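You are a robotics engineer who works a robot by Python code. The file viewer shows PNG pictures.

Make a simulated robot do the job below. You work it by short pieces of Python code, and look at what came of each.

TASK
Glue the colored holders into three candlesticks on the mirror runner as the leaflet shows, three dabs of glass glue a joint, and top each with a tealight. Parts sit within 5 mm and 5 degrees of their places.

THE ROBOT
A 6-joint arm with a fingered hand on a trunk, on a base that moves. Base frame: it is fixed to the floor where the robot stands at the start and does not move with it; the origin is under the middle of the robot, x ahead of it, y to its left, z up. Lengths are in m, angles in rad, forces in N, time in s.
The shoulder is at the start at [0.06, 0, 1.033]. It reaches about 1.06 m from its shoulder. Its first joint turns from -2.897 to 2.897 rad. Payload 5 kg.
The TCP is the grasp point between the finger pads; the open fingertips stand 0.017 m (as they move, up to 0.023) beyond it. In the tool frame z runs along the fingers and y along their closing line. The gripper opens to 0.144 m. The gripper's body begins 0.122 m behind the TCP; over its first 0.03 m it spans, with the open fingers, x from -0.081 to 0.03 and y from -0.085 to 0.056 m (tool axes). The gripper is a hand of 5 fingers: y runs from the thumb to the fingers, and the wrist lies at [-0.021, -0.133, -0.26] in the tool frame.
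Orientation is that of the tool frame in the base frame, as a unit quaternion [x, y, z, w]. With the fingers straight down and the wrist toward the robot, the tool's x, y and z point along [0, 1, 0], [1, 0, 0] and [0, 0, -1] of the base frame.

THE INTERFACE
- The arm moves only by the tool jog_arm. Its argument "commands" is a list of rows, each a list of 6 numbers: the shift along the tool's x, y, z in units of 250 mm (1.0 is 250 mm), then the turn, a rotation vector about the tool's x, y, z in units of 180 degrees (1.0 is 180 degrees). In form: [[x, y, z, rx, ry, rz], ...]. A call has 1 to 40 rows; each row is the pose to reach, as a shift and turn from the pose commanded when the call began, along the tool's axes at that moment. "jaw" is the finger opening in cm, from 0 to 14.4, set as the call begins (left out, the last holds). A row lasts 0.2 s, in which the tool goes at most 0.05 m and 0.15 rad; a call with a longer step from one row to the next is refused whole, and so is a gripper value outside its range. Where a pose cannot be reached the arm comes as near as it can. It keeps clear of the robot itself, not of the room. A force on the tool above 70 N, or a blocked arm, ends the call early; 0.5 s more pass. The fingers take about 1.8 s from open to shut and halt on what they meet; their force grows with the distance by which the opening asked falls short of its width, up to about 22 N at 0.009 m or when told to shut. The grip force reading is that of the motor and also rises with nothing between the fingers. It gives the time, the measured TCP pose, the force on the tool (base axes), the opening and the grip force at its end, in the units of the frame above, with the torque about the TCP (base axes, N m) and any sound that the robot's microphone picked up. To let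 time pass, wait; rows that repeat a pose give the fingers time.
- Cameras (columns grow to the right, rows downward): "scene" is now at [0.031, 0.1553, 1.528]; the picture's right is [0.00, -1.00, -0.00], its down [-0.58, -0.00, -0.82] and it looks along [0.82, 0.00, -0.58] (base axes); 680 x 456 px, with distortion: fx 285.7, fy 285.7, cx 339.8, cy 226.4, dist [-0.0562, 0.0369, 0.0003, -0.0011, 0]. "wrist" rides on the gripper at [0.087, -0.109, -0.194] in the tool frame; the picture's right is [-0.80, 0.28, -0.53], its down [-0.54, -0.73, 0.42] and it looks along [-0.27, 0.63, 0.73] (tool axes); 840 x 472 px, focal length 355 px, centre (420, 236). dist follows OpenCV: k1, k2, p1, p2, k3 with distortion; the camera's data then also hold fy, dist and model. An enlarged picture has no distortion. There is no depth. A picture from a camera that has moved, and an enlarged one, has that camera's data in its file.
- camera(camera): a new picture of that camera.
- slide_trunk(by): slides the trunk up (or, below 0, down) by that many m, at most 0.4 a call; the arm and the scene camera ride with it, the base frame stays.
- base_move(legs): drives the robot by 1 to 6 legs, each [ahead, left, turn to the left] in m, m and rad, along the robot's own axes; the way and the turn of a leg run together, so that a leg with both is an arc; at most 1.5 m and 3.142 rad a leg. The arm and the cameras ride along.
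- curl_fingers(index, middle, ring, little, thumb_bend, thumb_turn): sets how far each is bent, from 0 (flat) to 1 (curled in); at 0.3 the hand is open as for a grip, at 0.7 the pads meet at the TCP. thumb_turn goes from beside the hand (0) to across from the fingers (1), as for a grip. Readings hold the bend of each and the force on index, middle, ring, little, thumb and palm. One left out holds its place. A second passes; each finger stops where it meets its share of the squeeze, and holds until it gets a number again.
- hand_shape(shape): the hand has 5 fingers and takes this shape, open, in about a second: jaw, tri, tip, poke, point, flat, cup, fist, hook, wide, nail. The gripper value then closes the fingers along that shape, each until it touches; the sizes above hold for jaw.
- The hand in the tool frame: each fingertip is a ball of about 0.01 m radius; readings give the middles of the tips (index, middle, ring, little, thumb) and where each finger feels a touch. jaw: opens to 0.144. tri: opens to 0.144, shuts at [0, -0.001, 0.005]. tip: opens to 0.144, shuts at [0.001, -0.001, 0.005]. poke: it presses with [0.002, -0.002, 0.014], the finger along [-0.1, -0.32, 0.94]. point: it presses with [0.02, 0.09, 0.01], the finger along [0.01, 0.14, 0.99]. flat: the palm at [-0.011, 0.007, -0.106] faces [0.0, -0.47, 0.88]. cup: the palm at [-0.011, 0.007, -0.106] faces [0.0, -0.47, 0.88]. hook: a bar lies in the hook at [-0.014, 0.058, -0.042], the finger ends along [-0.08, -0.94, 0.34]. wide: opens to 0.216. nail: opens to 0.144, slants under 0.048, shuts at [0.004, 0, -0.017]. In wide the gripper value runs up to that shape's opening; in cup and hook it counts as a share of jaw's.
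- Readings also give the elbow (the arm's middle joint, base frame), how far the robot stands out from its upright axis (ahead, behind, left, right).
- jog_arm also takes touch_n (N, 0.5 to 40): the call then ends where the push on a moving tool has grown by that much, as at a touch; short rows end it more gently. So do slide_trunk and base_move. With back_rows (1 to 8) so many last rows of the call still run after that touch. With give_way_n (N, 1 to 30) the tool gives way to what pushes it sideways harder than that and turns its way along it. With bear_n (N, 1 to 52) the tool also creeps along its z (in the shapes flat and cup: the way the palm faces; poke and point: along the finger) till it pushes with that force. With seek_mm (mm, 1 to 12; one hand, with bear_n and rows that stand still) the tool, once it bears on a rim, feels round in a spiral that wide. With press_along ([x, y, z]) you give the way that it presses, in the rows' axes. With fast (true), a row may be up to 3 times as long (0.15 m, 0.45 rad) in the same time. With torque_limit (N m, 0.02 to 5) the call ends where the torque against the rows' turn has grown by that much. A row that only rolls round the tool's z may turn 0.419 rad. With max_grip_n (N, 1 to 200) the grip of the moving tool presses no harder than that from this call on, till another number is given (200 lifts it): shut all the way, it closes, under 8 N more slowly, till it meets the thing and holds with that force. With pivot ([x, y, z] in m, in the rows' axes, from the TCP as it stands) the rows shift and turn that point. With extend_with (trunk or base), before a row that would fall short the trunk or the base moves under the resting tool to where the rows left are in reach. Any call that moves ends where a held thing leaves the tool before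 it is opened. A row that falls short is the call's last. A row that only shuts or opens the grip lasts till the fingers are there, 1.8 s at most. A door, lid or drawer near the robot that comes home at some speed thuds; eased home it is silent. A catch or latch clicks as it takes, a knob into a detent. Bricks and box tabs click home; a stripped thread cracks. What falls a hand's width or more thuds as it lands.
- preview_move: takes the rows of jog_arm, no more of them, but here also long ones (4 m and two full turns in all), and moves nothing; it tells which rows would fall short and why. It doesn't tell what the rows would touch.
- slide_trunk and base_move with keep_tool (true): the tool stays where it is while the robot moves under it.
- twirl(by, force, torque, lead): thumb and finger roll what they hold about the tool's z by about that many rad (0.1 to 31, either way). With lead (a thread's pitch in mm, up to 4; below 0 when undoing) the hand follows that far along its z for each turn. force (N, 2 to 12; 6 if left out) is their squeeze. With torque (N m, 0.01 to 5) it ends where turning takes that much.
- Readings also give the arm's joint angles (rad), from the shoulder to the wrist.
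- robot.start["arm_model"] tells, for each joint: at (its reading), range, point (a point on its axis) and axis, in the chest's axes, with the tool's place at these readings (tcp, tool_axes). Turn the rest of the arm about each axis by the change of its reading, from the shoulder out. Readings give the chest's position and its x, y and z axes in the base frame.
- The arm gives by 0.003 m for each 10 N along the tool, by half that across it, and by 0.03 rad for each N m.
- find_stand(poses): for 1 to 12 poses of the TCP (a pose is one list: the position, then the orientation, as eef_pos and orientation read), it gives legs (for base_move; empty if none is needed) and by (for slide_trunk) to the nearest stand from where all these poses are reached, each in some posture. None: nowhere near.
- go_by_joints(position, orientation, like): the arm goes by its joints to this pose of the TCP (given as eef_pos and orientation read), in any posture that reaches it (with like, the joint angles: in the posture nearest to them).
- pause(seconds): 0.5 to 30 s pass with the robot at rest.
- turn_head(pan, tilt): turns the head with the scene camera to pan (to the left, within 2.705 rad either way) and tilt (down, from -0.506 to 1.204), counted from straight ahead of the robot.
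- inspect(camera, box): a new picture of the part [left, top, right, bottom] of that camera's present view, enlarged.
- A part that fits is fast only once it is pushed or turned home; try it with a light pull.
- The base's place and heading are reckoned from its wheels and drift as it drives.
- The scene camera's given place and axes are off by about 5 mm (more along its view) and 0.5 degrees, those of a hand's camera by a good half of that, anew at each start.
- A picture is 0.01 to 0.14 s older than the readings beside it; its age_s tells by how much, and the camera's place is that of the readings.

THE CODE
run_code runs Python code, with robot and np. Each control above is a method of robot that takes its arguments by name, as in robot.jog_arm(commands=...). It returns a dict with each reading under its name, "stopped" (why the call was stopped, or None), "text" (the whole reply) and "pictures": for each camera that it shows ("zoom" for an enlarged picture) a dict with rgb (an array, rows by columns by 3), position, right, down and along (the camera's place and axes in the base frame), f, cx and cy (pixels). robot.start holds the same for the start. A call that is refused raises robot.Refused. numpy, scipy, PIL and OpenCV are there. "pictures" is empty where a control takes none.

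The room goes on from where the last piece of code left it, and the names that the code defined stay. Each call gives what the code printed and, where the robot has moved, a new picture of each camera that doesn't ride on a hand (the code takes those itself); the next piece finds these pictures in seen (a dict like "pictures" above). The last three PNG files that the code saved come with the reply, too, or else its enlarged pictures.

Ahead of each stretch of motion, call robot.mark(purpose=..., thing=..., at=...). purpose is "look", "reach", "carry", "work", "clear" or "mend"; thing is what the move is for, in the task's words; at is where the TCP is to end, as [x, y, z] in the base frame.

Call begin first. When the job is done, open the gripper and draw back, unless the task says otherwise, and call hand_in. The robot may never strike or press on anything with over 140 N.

Request:
begin()

```text
The code runs in /workdir/runs/start0.
time: 0.0
eef_pos: [0.3851, -0.3345, 1.0031]
orientation: [0.708, 0.706, 0.0, 0.0]
wrist_force: [0.0, -0.2, -0.3]
torque: [0.0, 0.01, 0.0]
opening: 0.1438
gripper_force: 0.0
shape: jaw
bend: [0.3, 0.3, 0.3, 0.3, 0.3, 0.97]
finger forces: [0.1, 0.1, 0.1, 0.1, 0.0, 0.1]
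fingertips: [[0.0092, 0.0807, 0.0055], [-0.0164, 0.0822, 0.0058], [-0.038, 0.0826, -0.0002], [-0.0605, 0.0804, -0.0259], [0.0001, -0.0826, 0.0029]]
joint angles: [1.077, -0.08, 0.0, 2.053, 0.4, 1.124, -1.737]
elbow: [0.0629, -0.0093, 1.3926]
trunk travel left (down, up): [-0.442, 0.148]
robot x, y, heading: [-0.001, 0.0013, 0.002]
stands out: [0.492, 0.319, 0.319, 0.423]
chest position: [0.0001, 0.0008, 1.0318]
chest axes: [[1.0, 0.0, -0.0002], [0.0, 1.0, 0.0004], [0.0002, -0.0004, 1.0]]
head pan, tilt: [0.002, 0.618]
at 0 s; pictures: scene
```

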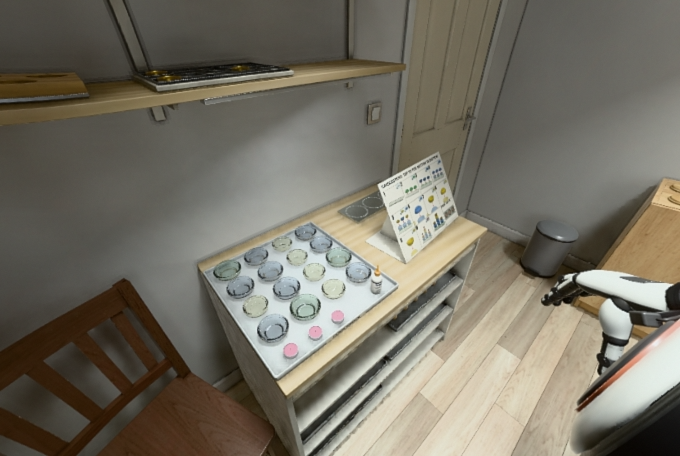

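```python
print(robot.start.keys())
for k,v in robot.start.items():
    if k not in('pictures',): print(k,v)
p=robot.start['pictures']['scene']
print({k:v for k,v in p.items() if k!='rgb'})
r=robot.inspect(camera='scene',box=[360,140,480,270])
print({k:v for k,v in r['pictures']['zoom'].items() if k!='rgb'}, r['pictures']['zoom']['rgb'].shape)
r=robot.inspect(camera='scene',box=[190,200,410,390])
r=robot.inspect(camera='scene',box=[310,170,410,250])
```

```text
dict_keys(['stopped', 'text', 'time', 'eef_pos', 'orientation', 'wrist_force', 'torque', 'opening', 'gripper_force', 'shape', 'bend', 'finger forces', 'fingertips', 'joint angles', 'elbow', 'trunk travel left (down, up)', 'robot x, y, heading', 'stands out', 'chest position', 'chest axes', 'head pan, tilt', 'pictures', 'arm_model'])
stopped None
text time: 0.0
eef_pos: [0.3851, -0.3345, 1.0031]
orientation: [0.708, 0.706, 0.0, 0.0]
wrist_force: [0.0, -0.2, -0.3]
torque: [0.0, 0.01, 0.0]
opening: 0.1438
gripper_force: 0.0
shape: jaw
bend: [0.3, 0.3, 0.3, 0.3, 0.3, 0.97]
finger forces: [0.1, 0.1, 0.1, 0.1, 0.0, 0.1]
fingertips: [[0.0092, 0.0807, 0.0055], [-0.0164, 0.0822, 0.0058], [-0.038, 0.0826, -0.0002], [-0.0605, 0.0804, -0.0259], [0.0001, -0.0826, 0.0029]]
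joint angles: [1.077, -0.08, 0.0, 2.053, 0.4, 1.124, -1.737]
elbow: [0.0629, -0.0093, 1.3926]
trunk travel left (down, up): [-0.442, 0.148]
robot x, y, heading: [-0.001, 0.0013, 0.002]
stands out: [0.492, 0.319, 0.319, 0.423]
chest position: [0.0001, 0.0008, 1.0318]
chest axes: [[1.0, 0.0, -0.0002], [0.0, 1.0, 0.0004], [0.0002, -0.0004, 1.0]]
head pan, tilt: [0.002, 0.618]
time 0.0
eef_pos [0.3851, -0.3345, 1.0031]
orientation [0.708, 0.706, 0.0, 0.0]
wrist_force [0.0, -0.2, -0.3]
torque [0.0, 0.01, 0.0]
opening 0.1438
gripper_force 0.0
shape jaw
bend [0.3, 0.3, 0.3, 0.3, 0.3, 0.97]
finger forces [0.1, 0.1, 0.1, 0.1, 0.0, 0.1]
fingertips [[0.0092, 0.0807, 0.0055], [-0.0164, 0.0822, 0.0058], [-0.038, 0.0826, -0.0002], [-0.0605, 0.0804, -0.0259], [0.0001, -0.0826, 0.0029]]
joint angles [1.077, -0.08, 0.0, 2.053, 0.4, 1.124, -1.737]
elbow [0.0629, -0.0093, 1.3926]
trunk travel left (down, up) [-0.442, 0.148]
robot x, y, heading [-0.001, 0.0013, 0.002]
stands out [0.492, 0.319, 0.319, 0.423]
chest position [0.0001, 0.0008, 1.0318]
chest axes [[1.0, 0.0, -0.0002], [0.0, 1.0, 0.0004], [0.0002, -0.0004, 1.0]]
head pan, tilt [0.002, 0.618]
arm_model {'at': [1.07739, -0.08046, 0.0, 2.05233, 0.39916, 1.12364, -1.73713], 'range': [[-2.86234, 2.86234], [-1.46608, 2.05949], [0.0, 0.0], [0.03491, 2.56563], [-2.86234, 2.86234], [-2.86234, 2.86234], [-3.00197, 3.00197]], 'point': [[0.0598, 0.0003, -0.1714], [0.0598, 0.0004, 0.0003], [0.0557, 0.008, 0.106], [0.0647, -0.0088, 0.356], [0.1292, -0.1287, 0.3408], [0.2509, -0.3549, 0.232], [0.2931, -0.3549, 0.1761]], 'axis': [[0.0002, -0.0004, -1.0], [0.8807, 0.4737, 0.0], [0.0, 0.0, 0.0], [0.8807, 0.4737, 0.0], [0.4362, -0.8109, -0.39], [0.983, -0.1433, 0.1148], [0.602, -0.0004, -0.7985]], 'slides': [False, False, False, False, False, False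, False], 'tcp': [0.3843, -0.3337, -0.0282], 'tool_axes': [[0.0, 1.0, -0.0005], [1.0, 0.0, 0.0002], [0.0002, -0.0005, -1.0]]}
{'position': array([0.031 , 0.1553, 1.528 ]), 'right': array([ 1.7e-03, -1.0e+00, -4.0e-04]), 'down': array([-5.791e-01, -7.000e-04, -8.152e-01]), 'along': array([ 0.8152,  0.0016, -0.5791]), 'f': 285.7, 'cx': 339.8, 'cy': 226.4, 'fy': 285.7, 'dist': array([-0.0562,  0.0369,  0.0003, -0.0011,  0.    ]), 'model': 'radial', 'age_s': 0.109}
{'position': array([0.031 , 0.1553, 1.528 ]), 'right': array([ 1.7e-03, -1.0e+00, -4.0e-04]), 'down': array([-5.791e-01, -7.000e-04, -8.152e-01]), 'along': array([ 0.8152,  0.0016, -0.5791]), 'f': 986.1, 'cx': 58.9, 'cy': 303.1, 'age_s': 0.109} (455, 680, 3)
at 0 s; pictures: 002_zoom.png, 003_zoom.png, 004_zoom.png
```

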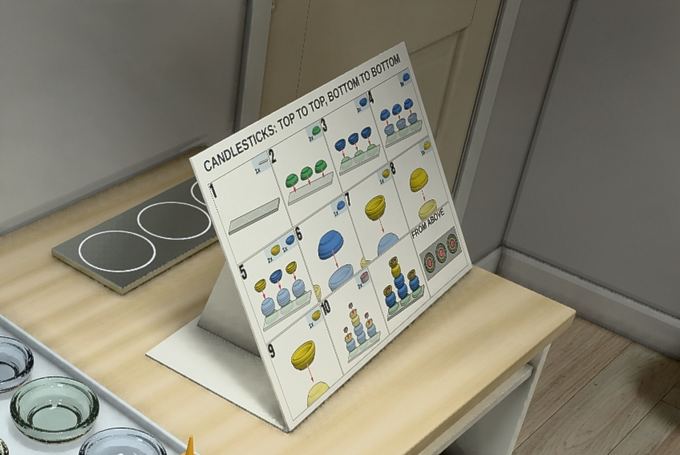

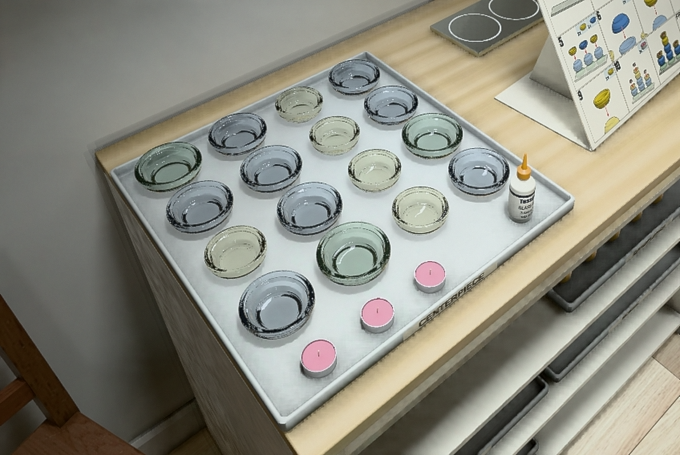

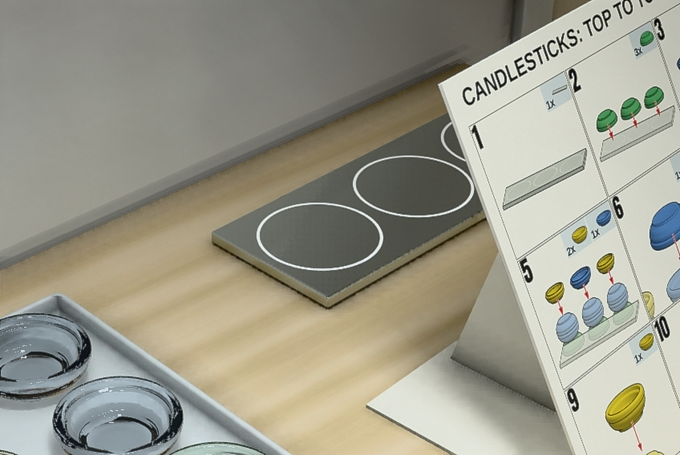

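```python
r=robot.inspect(camera='scene',box=[375,150,455,210])
r=robot.inspect(camera='scene',box=[385,185,465,245])
r=robot.inspect(camera='scene',box=[385,210,465,265])
```

```text
at 0 s; pictures: 005_zoom.png, 006_zoom.png, 007_zoom.png
```

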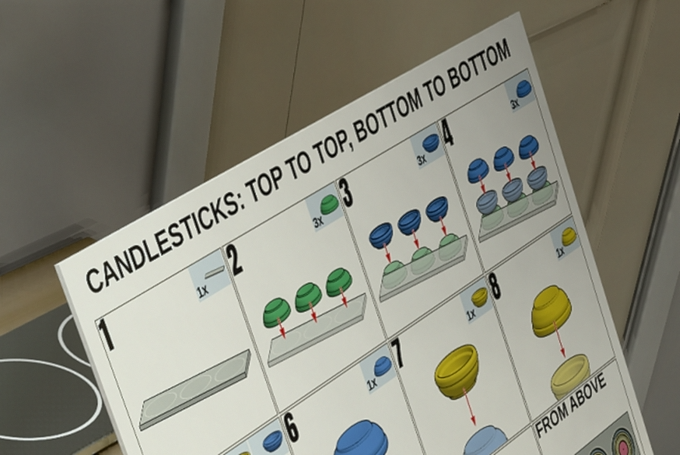

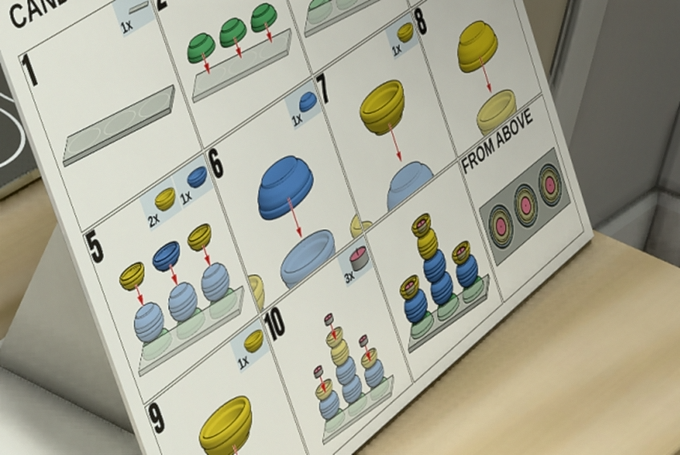

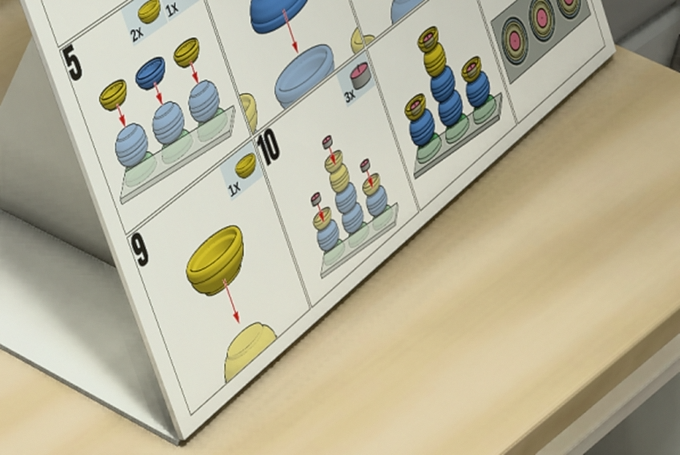

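```python
import cv2, numpy as np
from PIL import Image
from scipy.spatial.transform import Rotation as Rot
np.set_printoptions(precision=4,suppress=True,linewidth=160)
def ray(p,u,v):
    f=p['f']; fy=p.get('fy',f)
    if 'dist' in p and p['dist'] is not None:
        K=np.array([[f,0,p['cx']],[0,fy,p['cy']],[0,0,1]])
        x,y=cv2.undistortPointsIter(np.array([[[u,v]]],float),K,np.array(p['dist']),None,None,(3,50,1e-9))[0,0]
    else:
        x,y=(u-p['cx'])/f,(v-p['cy'])/fy
    d=x*np.array(p['right'])+y*np.array(p['down'])+np.array(p['along'])
    return np.array(p['position']),d/np.linalg.norm(d)
def onz(p,u,v,z):
    o,d=ray(p,u,v); return o+d*(z-o[2])/d[2]
def proj(p,P):
    P=np.atleast_2d(P)-np.array(p['position'])
    c=np.stack([P@p['right'],P@p['down'],P@p['along']],1)
    x=c[:,0]/c[:,2]; y=c[:,1]/c[:,2]
    if 'dist' in p and p['dist'] is not None:
        k1,k2,p1,p2,k3=p['dist']; r2=x*x+y*y; s=1+k1*r2+k2*r2*r2+k3*r2**3
        x,y=x*s+2*p1*x*y+p2*(r2+2*x*x), y*s+p1*(r2+2*y*y)+2*p2*x*y
    return np.stack([p['f']*x+p['cx'],p.get('fy',p['f'])*y+p['cy']],1)
def zoom(box,cam='scene'):
    return robot.inspect(camera=cam,box=[float(b) for b in box])['pictures']['zoom']
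P0=robot.start['pictures']['scene']
Z0a=zoom([350,255,400,305])
Z0b=zoom([240,285,350,365])
Z0c=zoom([400,210,510,360])
```

```text
at 0 s; pictures: 008_zoom.png, 009_zoom.png, 010_zoom.png
```

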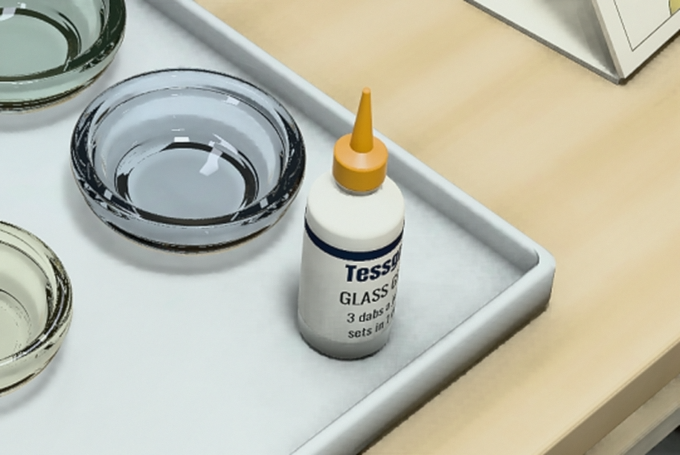

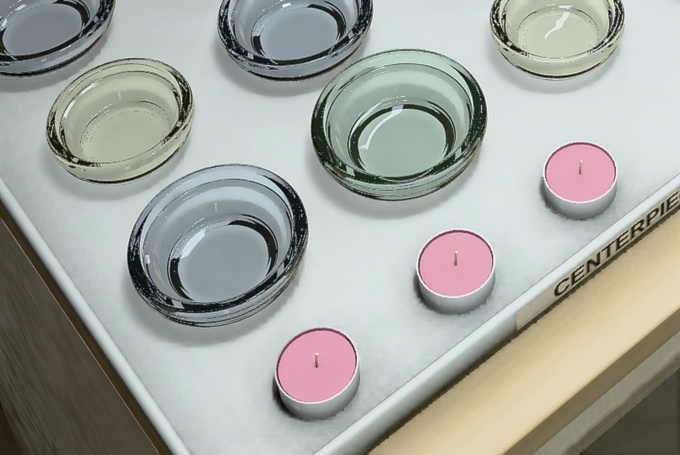

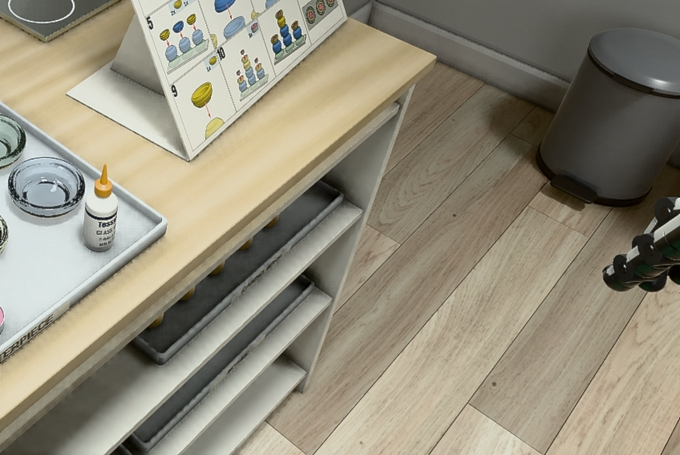

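```python
F=onz(Z0c,305,391,0);print('foot',F)
o,d=ray(Z0c,414,87)
t=np.dot(F[:2]-o[:2],d[:2])/np.dot(d[:2],d[:2]);print(o+t*d)
for z in (0.7,0.75,0.8,0.85):
    print(z)
    pts={'FR':onz(Z0c,437,57,z),'FL':onz(P0,286,395,z),'BL':onz(P0,198,264,z)}
    print(pts)
    print('tealight dia',np.linalg.norm(onz(Z0b,416,264,z+.018)-onz(Z0b,495,262,z+.018)))
    print('green dia',np.linalg.norm(onz(Z0b,311,125,z+.03)-onz(Z0b,487,115,z+.03)))
```

```text
foot [ 1.0134 -0.4649  0.    ]
[ 1.015  -0.4623  0.7622]
0.7
{'FR': array([ 1.1762, -0.5835,  0.7   ]), 'FL': array([0.3938, 0.3042, 0.7   ]), 'BL': array([0.9192, 0.7615, 0.7   ])}
tealight dia 0.04556775179487823
green dia 0.1087721125767276
0.75
{'FR': array([ 1.107 , -0.5389,  0.75  ]), 'FL': array([0.3719, 0.2952, 0.75  ]), 'BL': array([0.8656, 0.7249, 0.75  ])}
tealight dia 0.04275492761000917
green dia 0.10195681730249657
0.8
{'FR': array([ 1.0379, -0.4943,  0.8   ]), 'FL': array([0.3499, 0.2863, 0.8   ]), 'BL': array([0.8119, 0.6883, 0.8   ])}
tealight dia 0.039942103425140194
green dia 0.09514152202826547
0.85
{'FR': array([ 0.9687, -0.4497,  0.85  ]), 'FL': array([0.328 , 0.2773, 0.85  ]), 'BL': array([0.7583, 0.6517, 0.85  ])}
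tealight dia 0.03712927924027114
green dia 0.08832622675403445
at 0 s; pictures: none, as the robot has not moved
```

```python
ZT=0.80
FL=onz(P0,286,395,ZT);FR=onz(Z0c,437,57,ZT);BL=onz(P0,198,264,ZT)
eu=(FR-FL)/np.linalg.norm(FR-FL); ew=np.array([-eu[1],eu[0],0])
print(eu,ew,np.arctan2(ew[1],ew[0]))
def T(P): return np.array([(P-FL)@eu,(P-FL)@ew,P[2]])
print('robot',T(np.zeros(3)),'FR',T(FR),'BL',T(BL))
Zt=zoom([190,200,410,390])
for n,(u,v) in dict(g1=(168,162),b1=(237,130),y1=(298,101),b2=(354,74),b3=(199,203),b4=(270,165),y2=(334,131),b5=(390,101),y3=(235,248),b6=(309,204),y4=(374,167),g2=(432,131),b7=(276,299),g3=(353,249),y5=(420,206),b8=(479,168)).items():
    print(n,T(onz(Zt,u,v,ZT+.033)))
for n,(u,v) in dict(t1=(318,356),t2=(377,313),t3=(429,274)).items(): print(n,T(onz(Zt,u,v,ZT+.02)))
print('glue',T(onz(Zt,520,215,ZT+.003)))
for n,(u,v) in dict(c1=(110,172),c2=(366,53),c3=(574,199),c4=(284,424)).items(): print('tray',n,T(onz(Zt,u,v,ZT+.02)))
Zm=zoom([310,170,410,250])
for n,(u,v) in dict(m1=(212,232),m2=(328,299),r1=(320,236),r2=(413,186),r1l=(258,236),r1r=(382,236)).items(): print('mirror',n,T(onz(Zm,u,v,ZT+.008)))
Zl=zoom([360,140,480,270])
for n,(u,v) in dict(back=(146,355),fl=(289,431),fr=(472,267)).items(): print('leaflet',n,T(onz(Zl,u,v,ZT)))
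fl=onz(Zl,289,431,ZT);fr=onz(Zl,472,267,ZT); bk=onz(Zl,146,355,ZT)
e=(fr-fl)/np.linalg.norm(fr-fl)
for (u,v),q in (((190,158),fl),((404,41),fr)):
    o,d=ray(Zl,u,v); t=(q-o)@e/(d@e); print('leaflet top',T(o+t*d))
Zs=zoom([100,0,440,150])
```

```text
[ 0.6612 -0.7502  0.    ] [0.7502 0.6612 0.    ] 0.7224171455118575
robot [-0.0166 -0.4518  0.    ] FR [1.0404 0.     0.8   ] BL [0.0039 0.6124 0.8   ]
g1 [0.0691 0.48   0.833 ]
b1 [0.1801 0.4778 0.833 ]
y1 [0.2906 0.4772 0.833 ]
b2 [0.4042 0.4775 0.833 ]
b3 [0.0676 0.3736 0.833 ]
b4 [0.1792 0.3748 0.833 ]
y2 [0.2927 0.3756 0.833 ]
b5 [0.4048 0.3768 0.833 ]
y3 [0.068  0.2704 0.833 ]
b6 [0.1806 0.2718 0.833 ]
y4 [0.2915 0.2705 0.833 ]
g2 [0.4077 0.2745 0.833 ]
b7 [0.0686 0.169  0.833 ]
g3 [0.1811 0.1689 0.833 ]
y5 [0.2931 0.1681 0.833 ]
b8 [0.4056 0.1675 0.833 ]
t1 [0.0693 0.0818 0.82  ]
t2 [0.1526 0.0817 0.82  ]
t3 [0.2356 0.0829 0.82  ]
glue [0.4057 0.0833 0.803 ]
tray c1 [-0.0008  0.5313  0.82  ]
tray c2 [0.4691 0.5316 0.82  ]
tray c3 [0.4728 0.0436 0.82  ]
tray c4 [0.0012 0.0414 0.82  ]
mirror m1 [0.6332 0.5392 0.808 ]
mirror m2 [0.637  0.4049 0.808 ]
mirror r1 [0.6964 0.4753 0.808 ]
mirror r2 [0.8137 0.4803 0.808 ]
mirror r1l [0.6578 0.5093 0.808 ]
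mirror r1r [0.735  0.4413 0.808 ]
leaflet back [0.5709 0.2961 0.8   ]
leaflet fl [0.5926 0.1017 0.8   ]
leaflet fr [1.0356 0.1407 0.8   ]
leaflet top [0.5786 0.2607 1.0706]
leaflet top [1.0216 0.2992 1.0723]
at 0 s; pictures: 012_zoom.png, 013_zoom.png, 014_zoom.png
```

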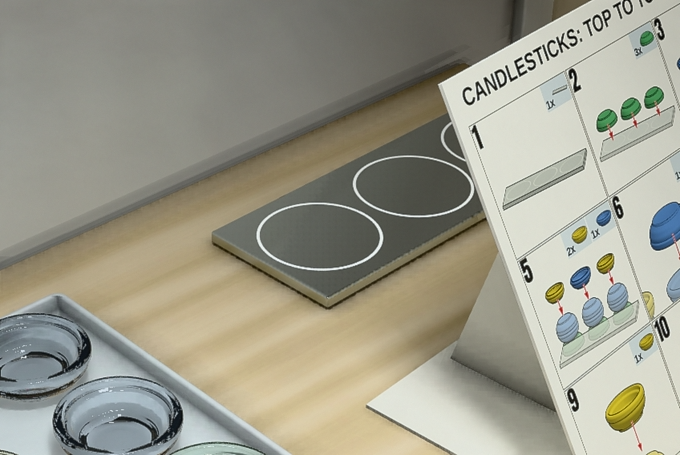

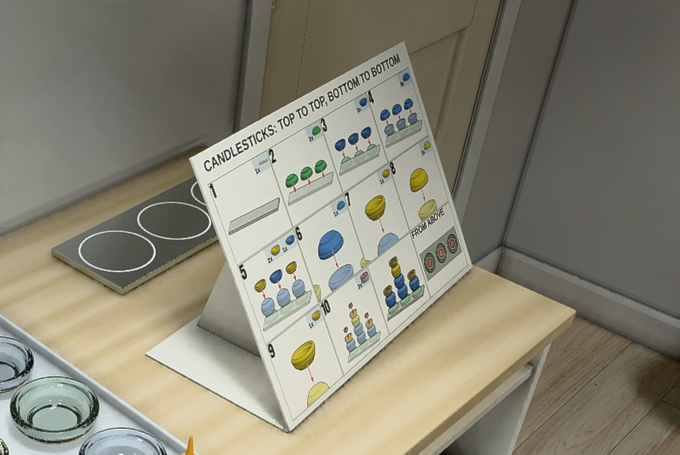

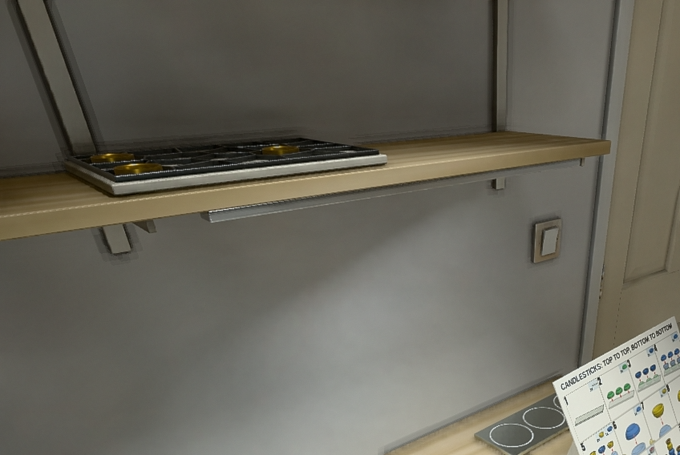

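```python
src=r'''
import cv2, numpy as np
from PIL import Image
from scipy.spatial.transform import Rotation as Rot, Slerp
from scipy.optimize import least_squares
AM=robot.start['arm_model']
_at=np.array(AM['at']);_pt=np.array(AM['point']);_ax=np.array(AM['axis']);_rg=np.array(AM['range'])
_R0=np.array(AM['tool_axes']).T; _p0=np.array(AM['tcp'])
JI=[0,1,3,4,5,6]
def rodr(a,t):
    a=a/np.linalg.norm(a);K=np.array([[0,-a[2],a[1]],[a[2],0,-a[0]],[-a[1],a[0],0]])
    return np.eye(3)+np.sin(t)*K+(1-np.cos(t))*K@K
def fk(q):
    R=np.eye(3);p=np.zeros(3);pts=[];axs=[]
    for j in JI:
        pts.append(R@_pt[j]+p);axs.append(R@_ax[j])
        Rj=rodr(_ax[j],q[j]-_at[j])
        p=p+R@(_pt[j]-Rj@_pt[j]);R=R@Rj
    return R@_p0+p,R@_R0,np.array(pts),np.array(axs)
def ik(p,R,q0,it=60,lim=True):
    q=np.array(q0,float)
    for _ in range(it):
        pc,Rc,pts,axs=fk(q)
        e=np.r_[p-pc,0.3*Rot.from_matrix(R@Rc.T).as_rotvec()]
        if np.linalg.norm(e)<2e-5: break
        J=np.r_[np.cross(axs,pc-pts).T,0.3*axs.T]
        dq=J.T@np.linalg.solve(J@J.T+1e-5*np.eye(6),e)
        m=np.abs(dq).max()
        if m>0.4:dq*=0.4/m
        q[JI]+=dq
        if lim:q=np.clip(q,_rg[:,0],_rg[:,1])
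    pc,Rc,pts,axs=fk(q)
    return q,np.linalg.norm(np.r_[p-pc,0.3*Rot.from_matrix(R@Rc.T).as_rotvec()])
def ik_all(p,R,n=24,seed=0):
    rs=np.random.RandomState(seed);out=[]
    for i in range(n):
        q0=rs.uniform(_rg[:,0],_rg[:,1]);q0[0]=-np.arctan2(p[1],p[0]);q0[1]=rs.uniform(0,1);q0[3]=rs.uniform(.8,2)
        q,e=ik(p,R,q0,lim=False)
        if e<1e-3:
            q=(q+np.pi)%(2*np.pi)-np.pi
            if np.all(q>=_rg[:,0]-1e-6) and np.all(q<=_rg[:,1]+1e-6) and not any(np.abs(q-o).max()<.02 for o in out): out.append(q)
    return out
'''
exec(src); open('/workdir/lib1.py','w').write(src)
q0=np.array(robot.start['joint angles'])
p,R,pts,axs=fk(q0);print(p,R,pts,axs,sep='\n')
for s in ik_all(p,R):print(s)
# shelf: back edge on the wall w=0.62
def onw(pic,u,v,w):
    o,d=ray(pic,u,v); t=(w-(o-FL)@ew)/(d@ew); return T(o+t*d)
print('shelf back right',onw(Zs,505,131,0.63),'back left',onw(Zs,0,177,0.63))
zb=onw(Zs,505,131,0.63)[2]
print('front right top',T(onz(Zs,611,141,zb)),'front left top',T(onz(Zs,0,215,zb)))
wf=T(onz(Zs,611,141,zb))[1]
print('front bottom',onw(Zs,610,154,wf),onw(Zs,0,239,wf),'lamp',onw(Zs,210,222,wf+.03),onw(Zs,583,166,wf+.03),'bracket',onw(Zs,500,189,.62),onw(Zs,120,253,.62),'switch',onw(Zs,548,240,.62))
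```

```text
[ 0.3845 -0.3332 -0.0286]
[[ 0.      1.      0.0004]
 [ 1.     -0.      0.0013]
 [ 0.0013  0.0004 -1.    ]]
[[ 0.0598  0.0003 -0.1714]
 [ 0.0598  0.0004  0.0003]
 [ 0.0648 -0.0089  0.356 ]
 [ 0.1293 -0.1288  0.3406]
 [ 0.251  -0.3548  0.2316]
 [ 0.2933 -0.3547  0.1757]]
[[ 0.0002 -0.0004 -1.    ]
 [ 0.8805  0.474  -0.    ]
 [ 0.8805  0.474  -0.    ]
 [ 0.4363 -0.8103 -0.391 ]
 [ 0.983  -0.1434  0.1147]
 [ 0.6022  0.001  -0.7984]]
[ 1.077 -0.08   0.     2.053  0.4    1.124 -1.737]
[ 1.0767 -0.0802  0.      2.0531 -2.1315 -1.1241  2.0154]
shelf back right [0.7985 0.63   1.4225] back left [-0.0497  0.63    1.4192]
front right top [0.8073 0.3694 1.4225] front left top [-0.0801  0.3475  1.4225]
front bottom [0.8089 0.3694 1.4023] [-0.087   0.3694  1.3996] lamp [0.1101 0.3994 1.382 ] [0.774  0.3994 1.3835] bracket [0.7783 0.62   1.3188] [0.046 0.62  1.315] switch [0.9396 0.62   1.1907]
at 0 s; pictures: none, as the robot has not moved
```

```python
# wrist centres
def inter(p1,a1,p2,a2):
    A=np.stack([a1,-a2],1);t=np.linalg.lstsq(A,p2-p1,rcond=None)[0];return p1+a1*t[0],np.linalg.norm(p1+a1*t[0]-p2-a2*t[1])
p,R,pts,axs=fk(_at)
W1,e1=inter(pts[3],axs[3],pts[4],axs[4]);W2,e2=inter(pts[4],axs[4],pts[5],axs[5])
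print(W1,e1,W2,e2,np.linalg.norm(W1-pts[2]),np.linalg.norm(W2-W1),R.T@(W2-p),R.T@(W1-p),R.T@axs[5])
print('elbow to forearm axis',np.linalg.norm(np.cross(pts[2]-pts[3],axs[3])))
tW1=(W1-pts[3])@axs[3]; W2t=R.T@(W2-p)
def links(q):
    p,R,pts,axs=fk(q)
    return dict(S=pts[1],E=pts[2],W1=pts[3]+tW1*axs[3],W2=p+R@W2t,P=p,R=R)
# table frame here: X=w (ahead), Y=-u
def Rdown(yaw,pitch=0,lean=0):
    # yaw: direction of closing line (left positive); pitch about tool y; lean about tool x
    R=np.array([[0,1,0],[1,0,0],[0,0,-1.]])
    return Rot.from_euler('z',yaw).as_matrix()@R@Rot.from_euler('y',pitch).as_matrix()@Rot.from_euler('x',lean).as_matrix()
def segd(a,b,c,d,n=30):
    s=np.linspace(0,1,n)[:,None];A=a+s*(b-a);t=np.clip((A-c)@(d-c)/((d-c)@(d-c)),0,1)[:,None]
    return np.linalg.norm(A-c-t*(d-c),axis=1).min()
LT0=np.array([.261,-.579,1.071]);LT1=np.array([.299,-1.022,1.071])
for ub in (0.35,0.45,0.55):
  for zc in (1.17,):
    C=np.array([-0.37,-ub,zc])
    for name,P in (('r1',[.475,-.696,.82]),('r3',[.485,-.931,.82]),('g1',[.48,-.069,.826]),('top',[.48,-.814,1.06])):
        for yaw in ((-90,-65,-45,-25) if name!='g1' else (0,20,45)):
            out=[]
            for s in ik_all(np.array(P)-C,Rdown(np.radians(yaw)),n=10):
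                L=links(s);E,A,B=L['E']+C,L['W1']+C,L['W2']+C
                out.append((np.round(s[JI],1).tolist(),round(min(segd(E,A,LT0,LT1),segd(A,B,LT0,LT1),segd(B,np.array(P),LT0,LT1)),3)))
            print(ub,name,yaw,out)
```

```text
[ 0.2509 -0.3549  0.232 ] 1.2124726658684279e-05 [ 0.2509 -0.3549  0.232 ] 3.505074179148561e-05 0.41209749787378 6.56398674767445e-05 [-0.0213 -0.1333 -0.2602] [-0.0213 -0.1334 -0.2602] [-0.      0.6018  0.7986]
elbow to forearm axis 0.03910189258448882
0.35 r1 -90 []
0.35 r1 -65 [([0.3, 1.4, 0.6, -0.9, 0.9, 0.9], np.float64(0.062)), ([0.3, 1.4, 0.6, 2.7, -0.9, -1.7], np.float64(0.062))]
0.35 r1 -45 [([0.4, 1.3, 0.8, -0.7, 0.6, 0.6], np.float64(0.052)), ([0.4, 1.3, 0.8, 2.8, -0.6, -2.2], np.float64(0.052))]
0.35 r1 -25 [([0.4, 1.2, 0.8, -0.1, 0.5, -0.1], np.float64(0.043))]
0.35 r3 -90 []
0.35 r3 -65 []
0.35 r3 -45 []
0.35 r3 -25 []
0.35 g1 0 [([-0.4, 1.2, 1.0, -0.7, 0.5, 0.7], np.float64(0.443)), ([-0.4, 1.2, 1.0, 2.7, -0.5, -2.2], np.float64(0.443))]
0.35 g1 20 [([-0.3, 1.2, 1.0, -0.0, 0.4, -0.2], np.float64(0.41))]
0.35 g1 45 [([-0.2, 1.3, 0.8, 0.4, 0.7, -1.1], np.float64(0.37)), ([-0.2, 1.3, 0.8, -2.4, -0.7, 2.4], np.float64(0.371))]
0.35 top -90 []
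0.35 top -65 []
0.35 top -45 []
0.35 top -25 []
0.45 r1 -90 []
0.45 r1 -65 [([0.2, 1.2, 0.9, -1.0, 0.9, 1.2], np.float64(0.068)), ([0.2, 1.2, 0.9, 2.6, -0.9, -1.5], np.float64(0.068))]
0.45 r1 -45 [([0.2, 1.1, 1.0, -0.9, 0.6, 1.0], np.float64(0.06)), ([0.2, 1.1, 1.0, 2.6, -0.6, -1.9], np.float64(0.06))]
0.45 r1 -25 [([0.3, 1.1, 1.1, -0.3, 0.4, 0.3], np.float64(0.05))]
0.45 r3 -90 []
0.45 r3 -65 []
0.45 r3 -45 []
0.45 r3 -25 []
0.45 g1 0 [([-0.5, 1.4, 0.6, -0.7, 0.8, 0.6], np.float64(0.401)), ([-0.5, 1.4, 0.6, 2.8, -0.8, -2.1], np.float64(0.401))]
0.45 g1 20 [([-0.4, 1.3, 0.7, -0.3, 0.6, 0.0], np.float64(0.375))]
0.45 g1 45 [([-0.4, 1.5, 0.4, 0.2, 0.8, -0.9], np.float64(0.331)), ([-0.4, 1.5, 0.4, -2.5, -0.8, 2.7], np.float64(0.331)), ([-0.4, 1.7, 0.0, -2.5, -1.0, 2.8], np.float64(0.326))]
0.45 top -90 []
0.45 top -65 []
0.45 top -45 [([0.4, 1.0, 0.6, -0.6, 1.1, 0.2], np.float64(0.18))]
0.45 top -25 [([0.5, 1.0, 0.6, -0.2, 1.0, -0.3], np.float64(0.173)), ([0.5, 1.0, 0.6, -2.9, -1.0, -2.9], np.float64(0.173))]
0.55 r1 -90 []
0.55 r1 -65 [([0.0, 1.2, 0.9, -1.1, 1.0, 1.3], np.float64(0.071)), ([0.0, 1.2, 0.9, 2.6, -1.0, -1.3], np.float64(0.071))]
0.55 r1 -45 [([0.1, 1.1, 1.1, -1.0, 0.6, 1.2], np.float64(0.063)), ([0.1, 1.1, 1.1, 2.5, -0.6, -1.6], np.float64(0.063))]
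0.55 r1 -25 [([0.2, 1.0, 1.2, -0.7, 0.3, 0.7], np.float64(0.052)), ([0.2, 1.0, 1.2, 2.6, -0.3, -2.3], np.float64(0.052))]
0.55 r3 -90 []
0.55 r3 -65 []
0.55 r3 -45 [([0.4, 1.4, 0.6, -0.6, 0.7, 0.4], np.float64(0.039))]
0.55 r3 -25 [([0.5, 1.4, 0.6, -0.1, 0.6, -0.2], np.float64(0.031))]
0.55 g1 0 []
0.55 g1 20 []
0.55 g1 45 []
0.55 top -90 []
0.55 top -65 [([0.2, 1.0, 0.7, -0.9, 1.3, 0.7], np.float64(0.189))]
0.55 top -45 [([0.3, 0.9, 0.9, -0.7, 1.0, 0.5], np.float64(0.18))]
0.55 top -25 [([0.3, 0.8, 1.0, -0.3, 0.8, -0.1], np.float64(0.173))]
at 0 s; pictures: none, as the robot has not moved
```

```python
robot.mark(purpose='look',thing='floor in front of the cabinet',at=[0.385,-0.334,1.003])
r=robot.turn_head(pan=-0.85,tilt=0.9)
print(r['text'])
P1=robot.camera(camera='scene')['pictures']['scene']
W0=robot.camera(camera='wrist')['pictures']['wrist']
print({k:v for k,v in W0.items() if k!='rgb'})
Image.fromarray(W0['rgb']).save('w.png')
```

```text
time: 1.6
eef_pos: [0.3851, -0.3346, 1.0031]
orientation: [0.708, 0.706, 0.0, 0.0]
wrist_force: [0.5, 0.0, -0.5]
torque: [-0.03, -0.01, -0.03]
opening: 0.1438
gripper_force: 0.0
shape: jaw
bend: [0.3, 0.3, 0.3, 0.3, 0.3, 0.97]
finger forces: [0.0, 0.1, 0.0, 0.1, 0.1, 0.0]
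fingertips: [[0.0092, 0.0807, 0.0055], [-0.0164, 0.0822, 0.0058], [-0.038, 0.0826, -0.0002], [-0.0605, 0.0804, -0.0259], [0.0001, -0.0826, 0.0029]]
joint angles: [1.077, -0.08, 0.0, 2.053, 0.4, 1.124, -1.737]
elbow: [0.0629, -0.0093, 1.3926]
trunk travel left (down, up): [-0.442, 0.148]
robot x, y, heading: [-0.001, 0.0013, 0.002]
stands out: [0.492, 0.319, 0.319, 0.423]
chest position: [0.0001, 0.0008, 1.0318]
chest axes: [[1.0, 0.0, -0.0002], [0.0, 1.0, 0.0004], [0.0002, -0.0004, 1.0]]
head pan, tilt: [-0.85, 0.902]
{'position': array([ 0.2761, -0.2467,  1.1975]), 'right': array([ 0.284 , -0.7962,  0.5342]), 'down': array([-0.7258, -0.5426, -0.4228]), 'along': array([ 0.6265, -0.2676, -0.7321]), 'f': 354.7, 'cx': 420.0, 'cy': 236.0, 'age_s': 0.11}
at 2 s; pictures: scene, w.png
```

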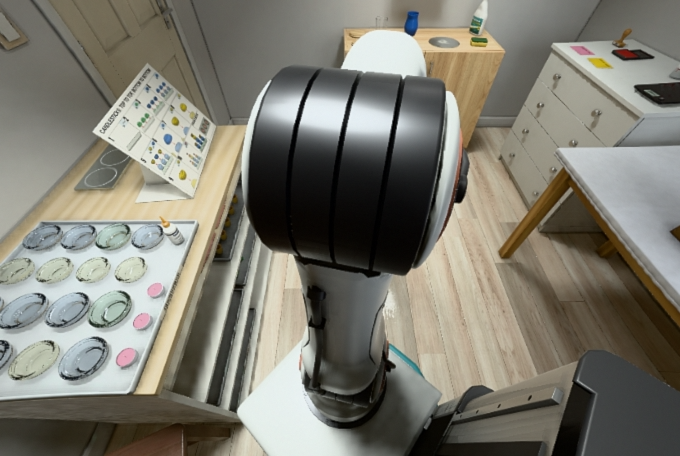

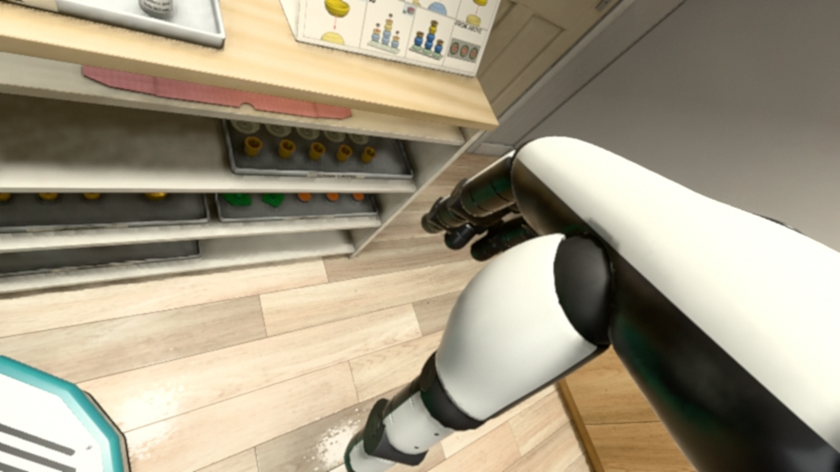

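```python
print('table leg',onz(P1,503,258,0),T(onz(P1,503,258,0)),'corner',T(onz(P1,555,148,.75)))
for z in (0.80,0.83,0.86):
    print(z,[onz(P1,u,v,z) for u,v in ((236,411),(300,341),(441,394),(400,362),(275,455))])
for z in (0.2,0.3,0.4):
    print(z,[onz(W0,u,v,z) for u,v in ((0,355),(85,385),(127,440),(130,470))], onz(P1,420,370,z),onz(P1,390,345,z))
print('cab foot',T(onz(W0,356,256,0)),T(onz(W0,0,297,0)))
Za=zoom([150,290,470,456])
Zb=zoom([270,0,500,110],'wrist')
Zc=zoom([300,160,640,472],'wrist')
```

```text
table leg [-0.1599 -1.2808  0.    ] [ 0.8385 -1.4186  0.    ] corner [ 0.9405 -1.3489  0.75  ]
0.8 [array([0.1957, 0.1951, 0.8   ]), array([0.1988, 0.0054, 0.8   ]), array([-0.1135, -0.1174,  0.8   ]), array([-0.0089, -0.1133,  0.8   ]), array([0.0786, 0.1885, 0.8   ])]
0.83 [array([0.187 , 0.1909, 0.83  ]), array([0.19  , 0.0093, 0.83  ]), array([-0.109 , -0.1083,  0.83  ]), array([-0.0089, -0.1043,  0.83  ]), array([0.0749, 0.1846, 0.83  ])]
0.86 [array([0.1783, 0.1867, 0.86  ]), array([0.1811, 0.0131, 0.86  ]), array([-0.1046, -0.0991,  0.86  ]), array([-0.0089, -0.0954,  0.86  ]), array([0.0711, 0.1807, 0.86  ])]
0.2 [array([0.307 , 0.0798, 0.2   ]), array([ 0.3138, -0.0658,  0.2   ]), array([ 0.2581, -0.1918,  0.2   ]), array([ 0.2179, -0.2292,  0.2   ])] [-0.0911 -0.3212  0.2   ] [ 0.0642 -0.322   0.2   ]
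0.3 [array([0.3039, 0.0471, 0.3   ]), array([ 0.31 , -0.084,  0.3  ]), array([ 0.2599, -0.1973,  0.3   ]), array([ 0.2237, -0.2309,  0.3   ])] [-0.0848 -0.2891  0.3   ] [ 0.0586 -0.2899  0.3   ]
0.4 [array([0.3008, 0.0144, 0.4   ]), array([ 0.3062, -0.1021,  0.4   ]), array([ 0.2617, -0.2028,  0.4   ]), array([ 0.2295, -0.2327,  0.4   ])] [-0.0784 -0.2571  0.4   ] [ 0.053  -0.2578  0.4   ]
cab foot [1.0103 0.0119 0.    ] [0.0784 0.0161 0.    ]
at 2 s; pictures: 019_zoom.png, 020_zoom.png, 021_zoom.png
```

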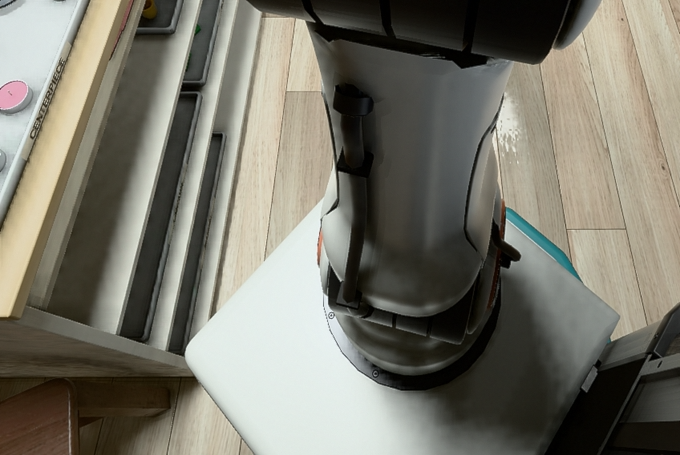

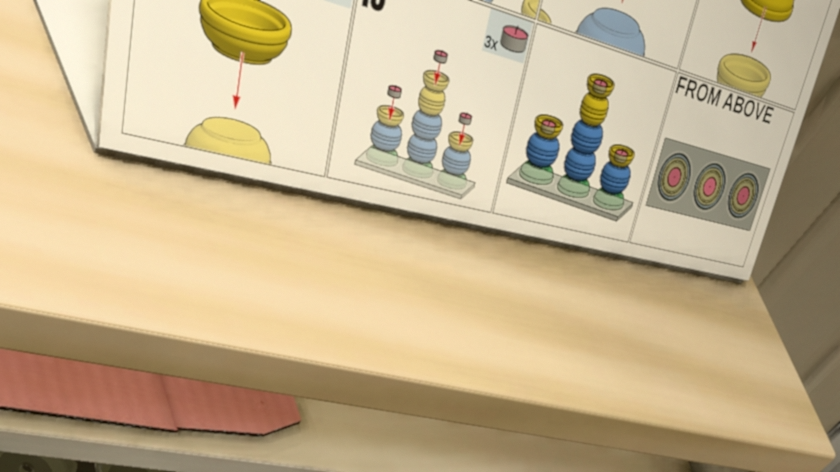

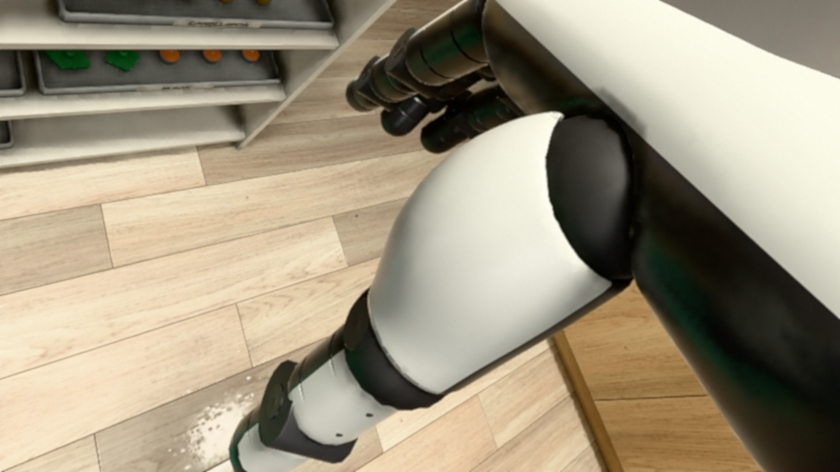

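```python
print(P1['position'])
tgt=FL+0.61*eu-0.342*ew; th=np.arctan2(ew[1],ew[0])-0.002
d=tgt[:2]-np.array([-0.001,0.0013]); d=Rot.from_euler('z',-0.002).as_matrix()[:2,:2]@d
V=np.array([[np.sin(th),-(1-np.cos(th))],[1-np.cos(th),np.sin(th)]])/th
a,l=np.linalg.solve(V,d);print(tgt,a,l,th)
hp=tgt+0.385*ew+0.334*eu
robot.mark(purpose='reach',thing='holders on the tray and the mirror runner',at=[float(hp[0]),float(hp[1]),1.143])
r=robot.turn_head(pan=0.0,tilt=0.88)
r=robot.slide_trunk(by=0.14)
r=robot.base_move(legs=[[float(a),float(l),float(th)]])
print(r['text'])
P2=robot.camera(camera='scene')['pictures']['scene']
W1p=robot.camera(camera='wrist')['pictures']['wrist']
Image.fromarray(W1p['rgb']).save('w.png')
```

```text
[-0.0085  0.0968  1.5039]
[ 0.4967 -0.3975  0.8   ] 0.33121586763875577 -0.5613502303239825 0.7204171455118575
time: 9.2
eef_pos: [1.0069, -0.3813, 1.1436]
orientation: [0.403, 0.915, 0.0, 0.0]
wrist_force: [0.4, 0.0, -0.3]
torque: [-0.01, 0.04, 0.0]
opening: 0.1438
gripper_force: 0.0
shape: jaw
bend: [0.3, 0.3, 0.3, 0.3, 0.3, 0.97]
finger forces: [0.0, 0.0, 0.0, 0.1, 0.0, 0.0]
fingertips: [[0.0092, 0.0807, 0.0055], [-0.0164, 0.0822, 0.0058], [-0.038, 0.0826, -0.0002], [-0.0605, 0.0804, -0.0259], [0.0001, -0.0826, 0.0029]]
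joint angles: [1.077, -0.08, 0.0, 2.053, 0.398, 1.124, -1.737]
elbow: [0.5522, -0.3562, 1.5258]
trunk travel left (down, up): [-0.581, 0.009]
robot x, y, heading: [0.4952, -0.3911, 0.74]
stands out: [0.493, 0.319, 0.319, 0.423]
chest position: [0.496, -0.3928, 1.1723]
chest axes: [[0.7402, 0.6724, -0.0002], [-0.6724, 0.7402, 0.0004], [0.0004, -0.0002, 1.0]]
head pan, tilt: [-0.002, 0.881]
at 9 s; pictures: scene, w.png
```

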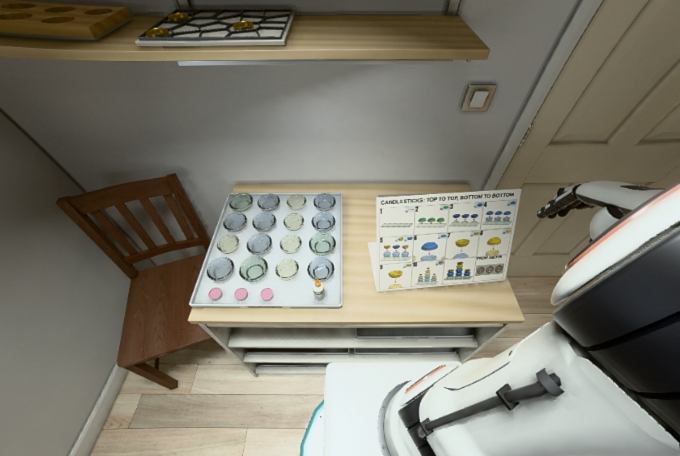

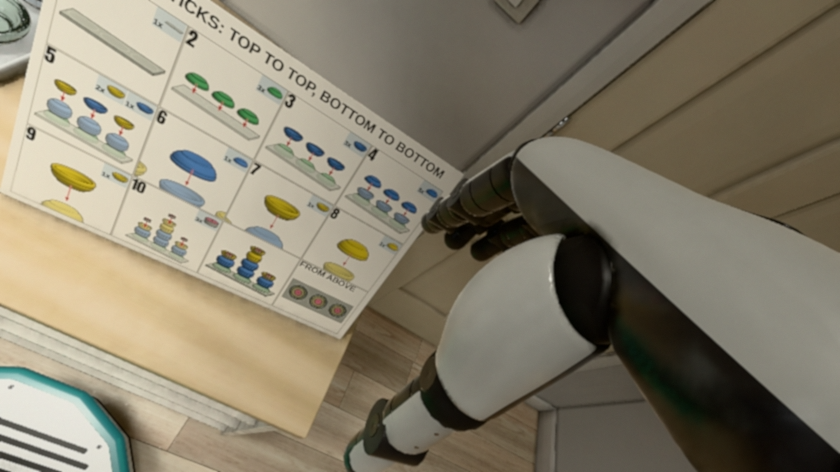

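```python
Zl2=zoom([370,183,526,297])
Zg2=zoom([295,270,345,305])
Zt2=zoom([185,185,350,312])
```

```text
at 9 s; pictures: 028_zoom.png, 029_zoom.png, 030_zoom.png
```

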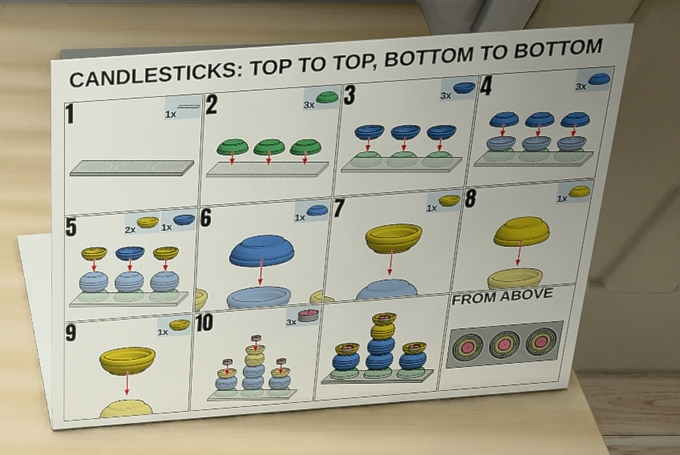

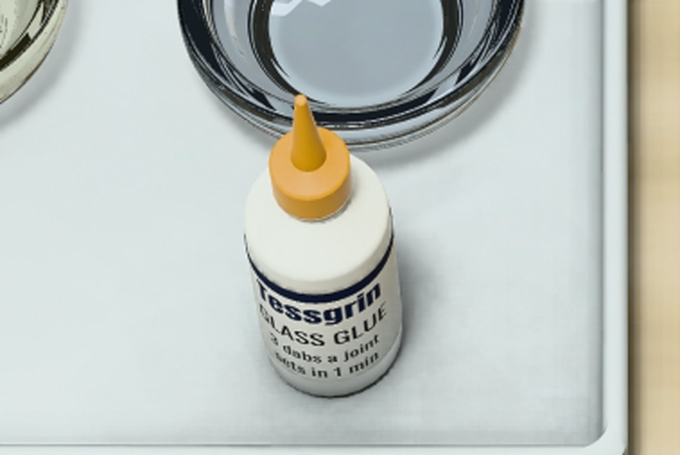

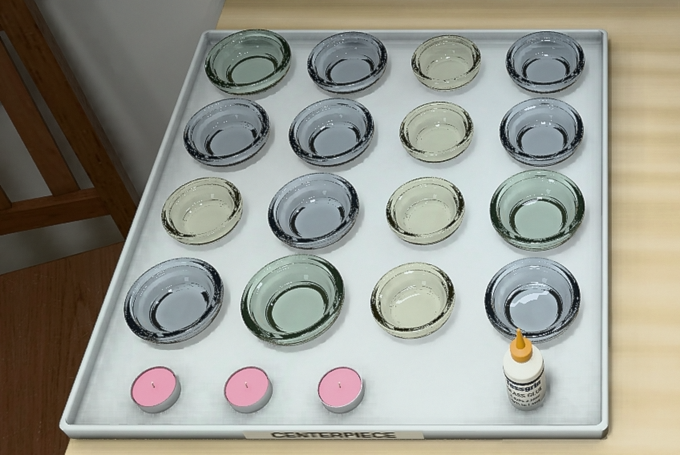

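```python
Za=zoom([130,130,310,235],'wrist')
Zb=zoom([10,150,150,230],'wrist')
Zc=zoom([170,55,280,145],'wrist')
```

```text
at 9 s; pictures: 031_zoom.png, 032_zoom.png, 033_zoom.png
```

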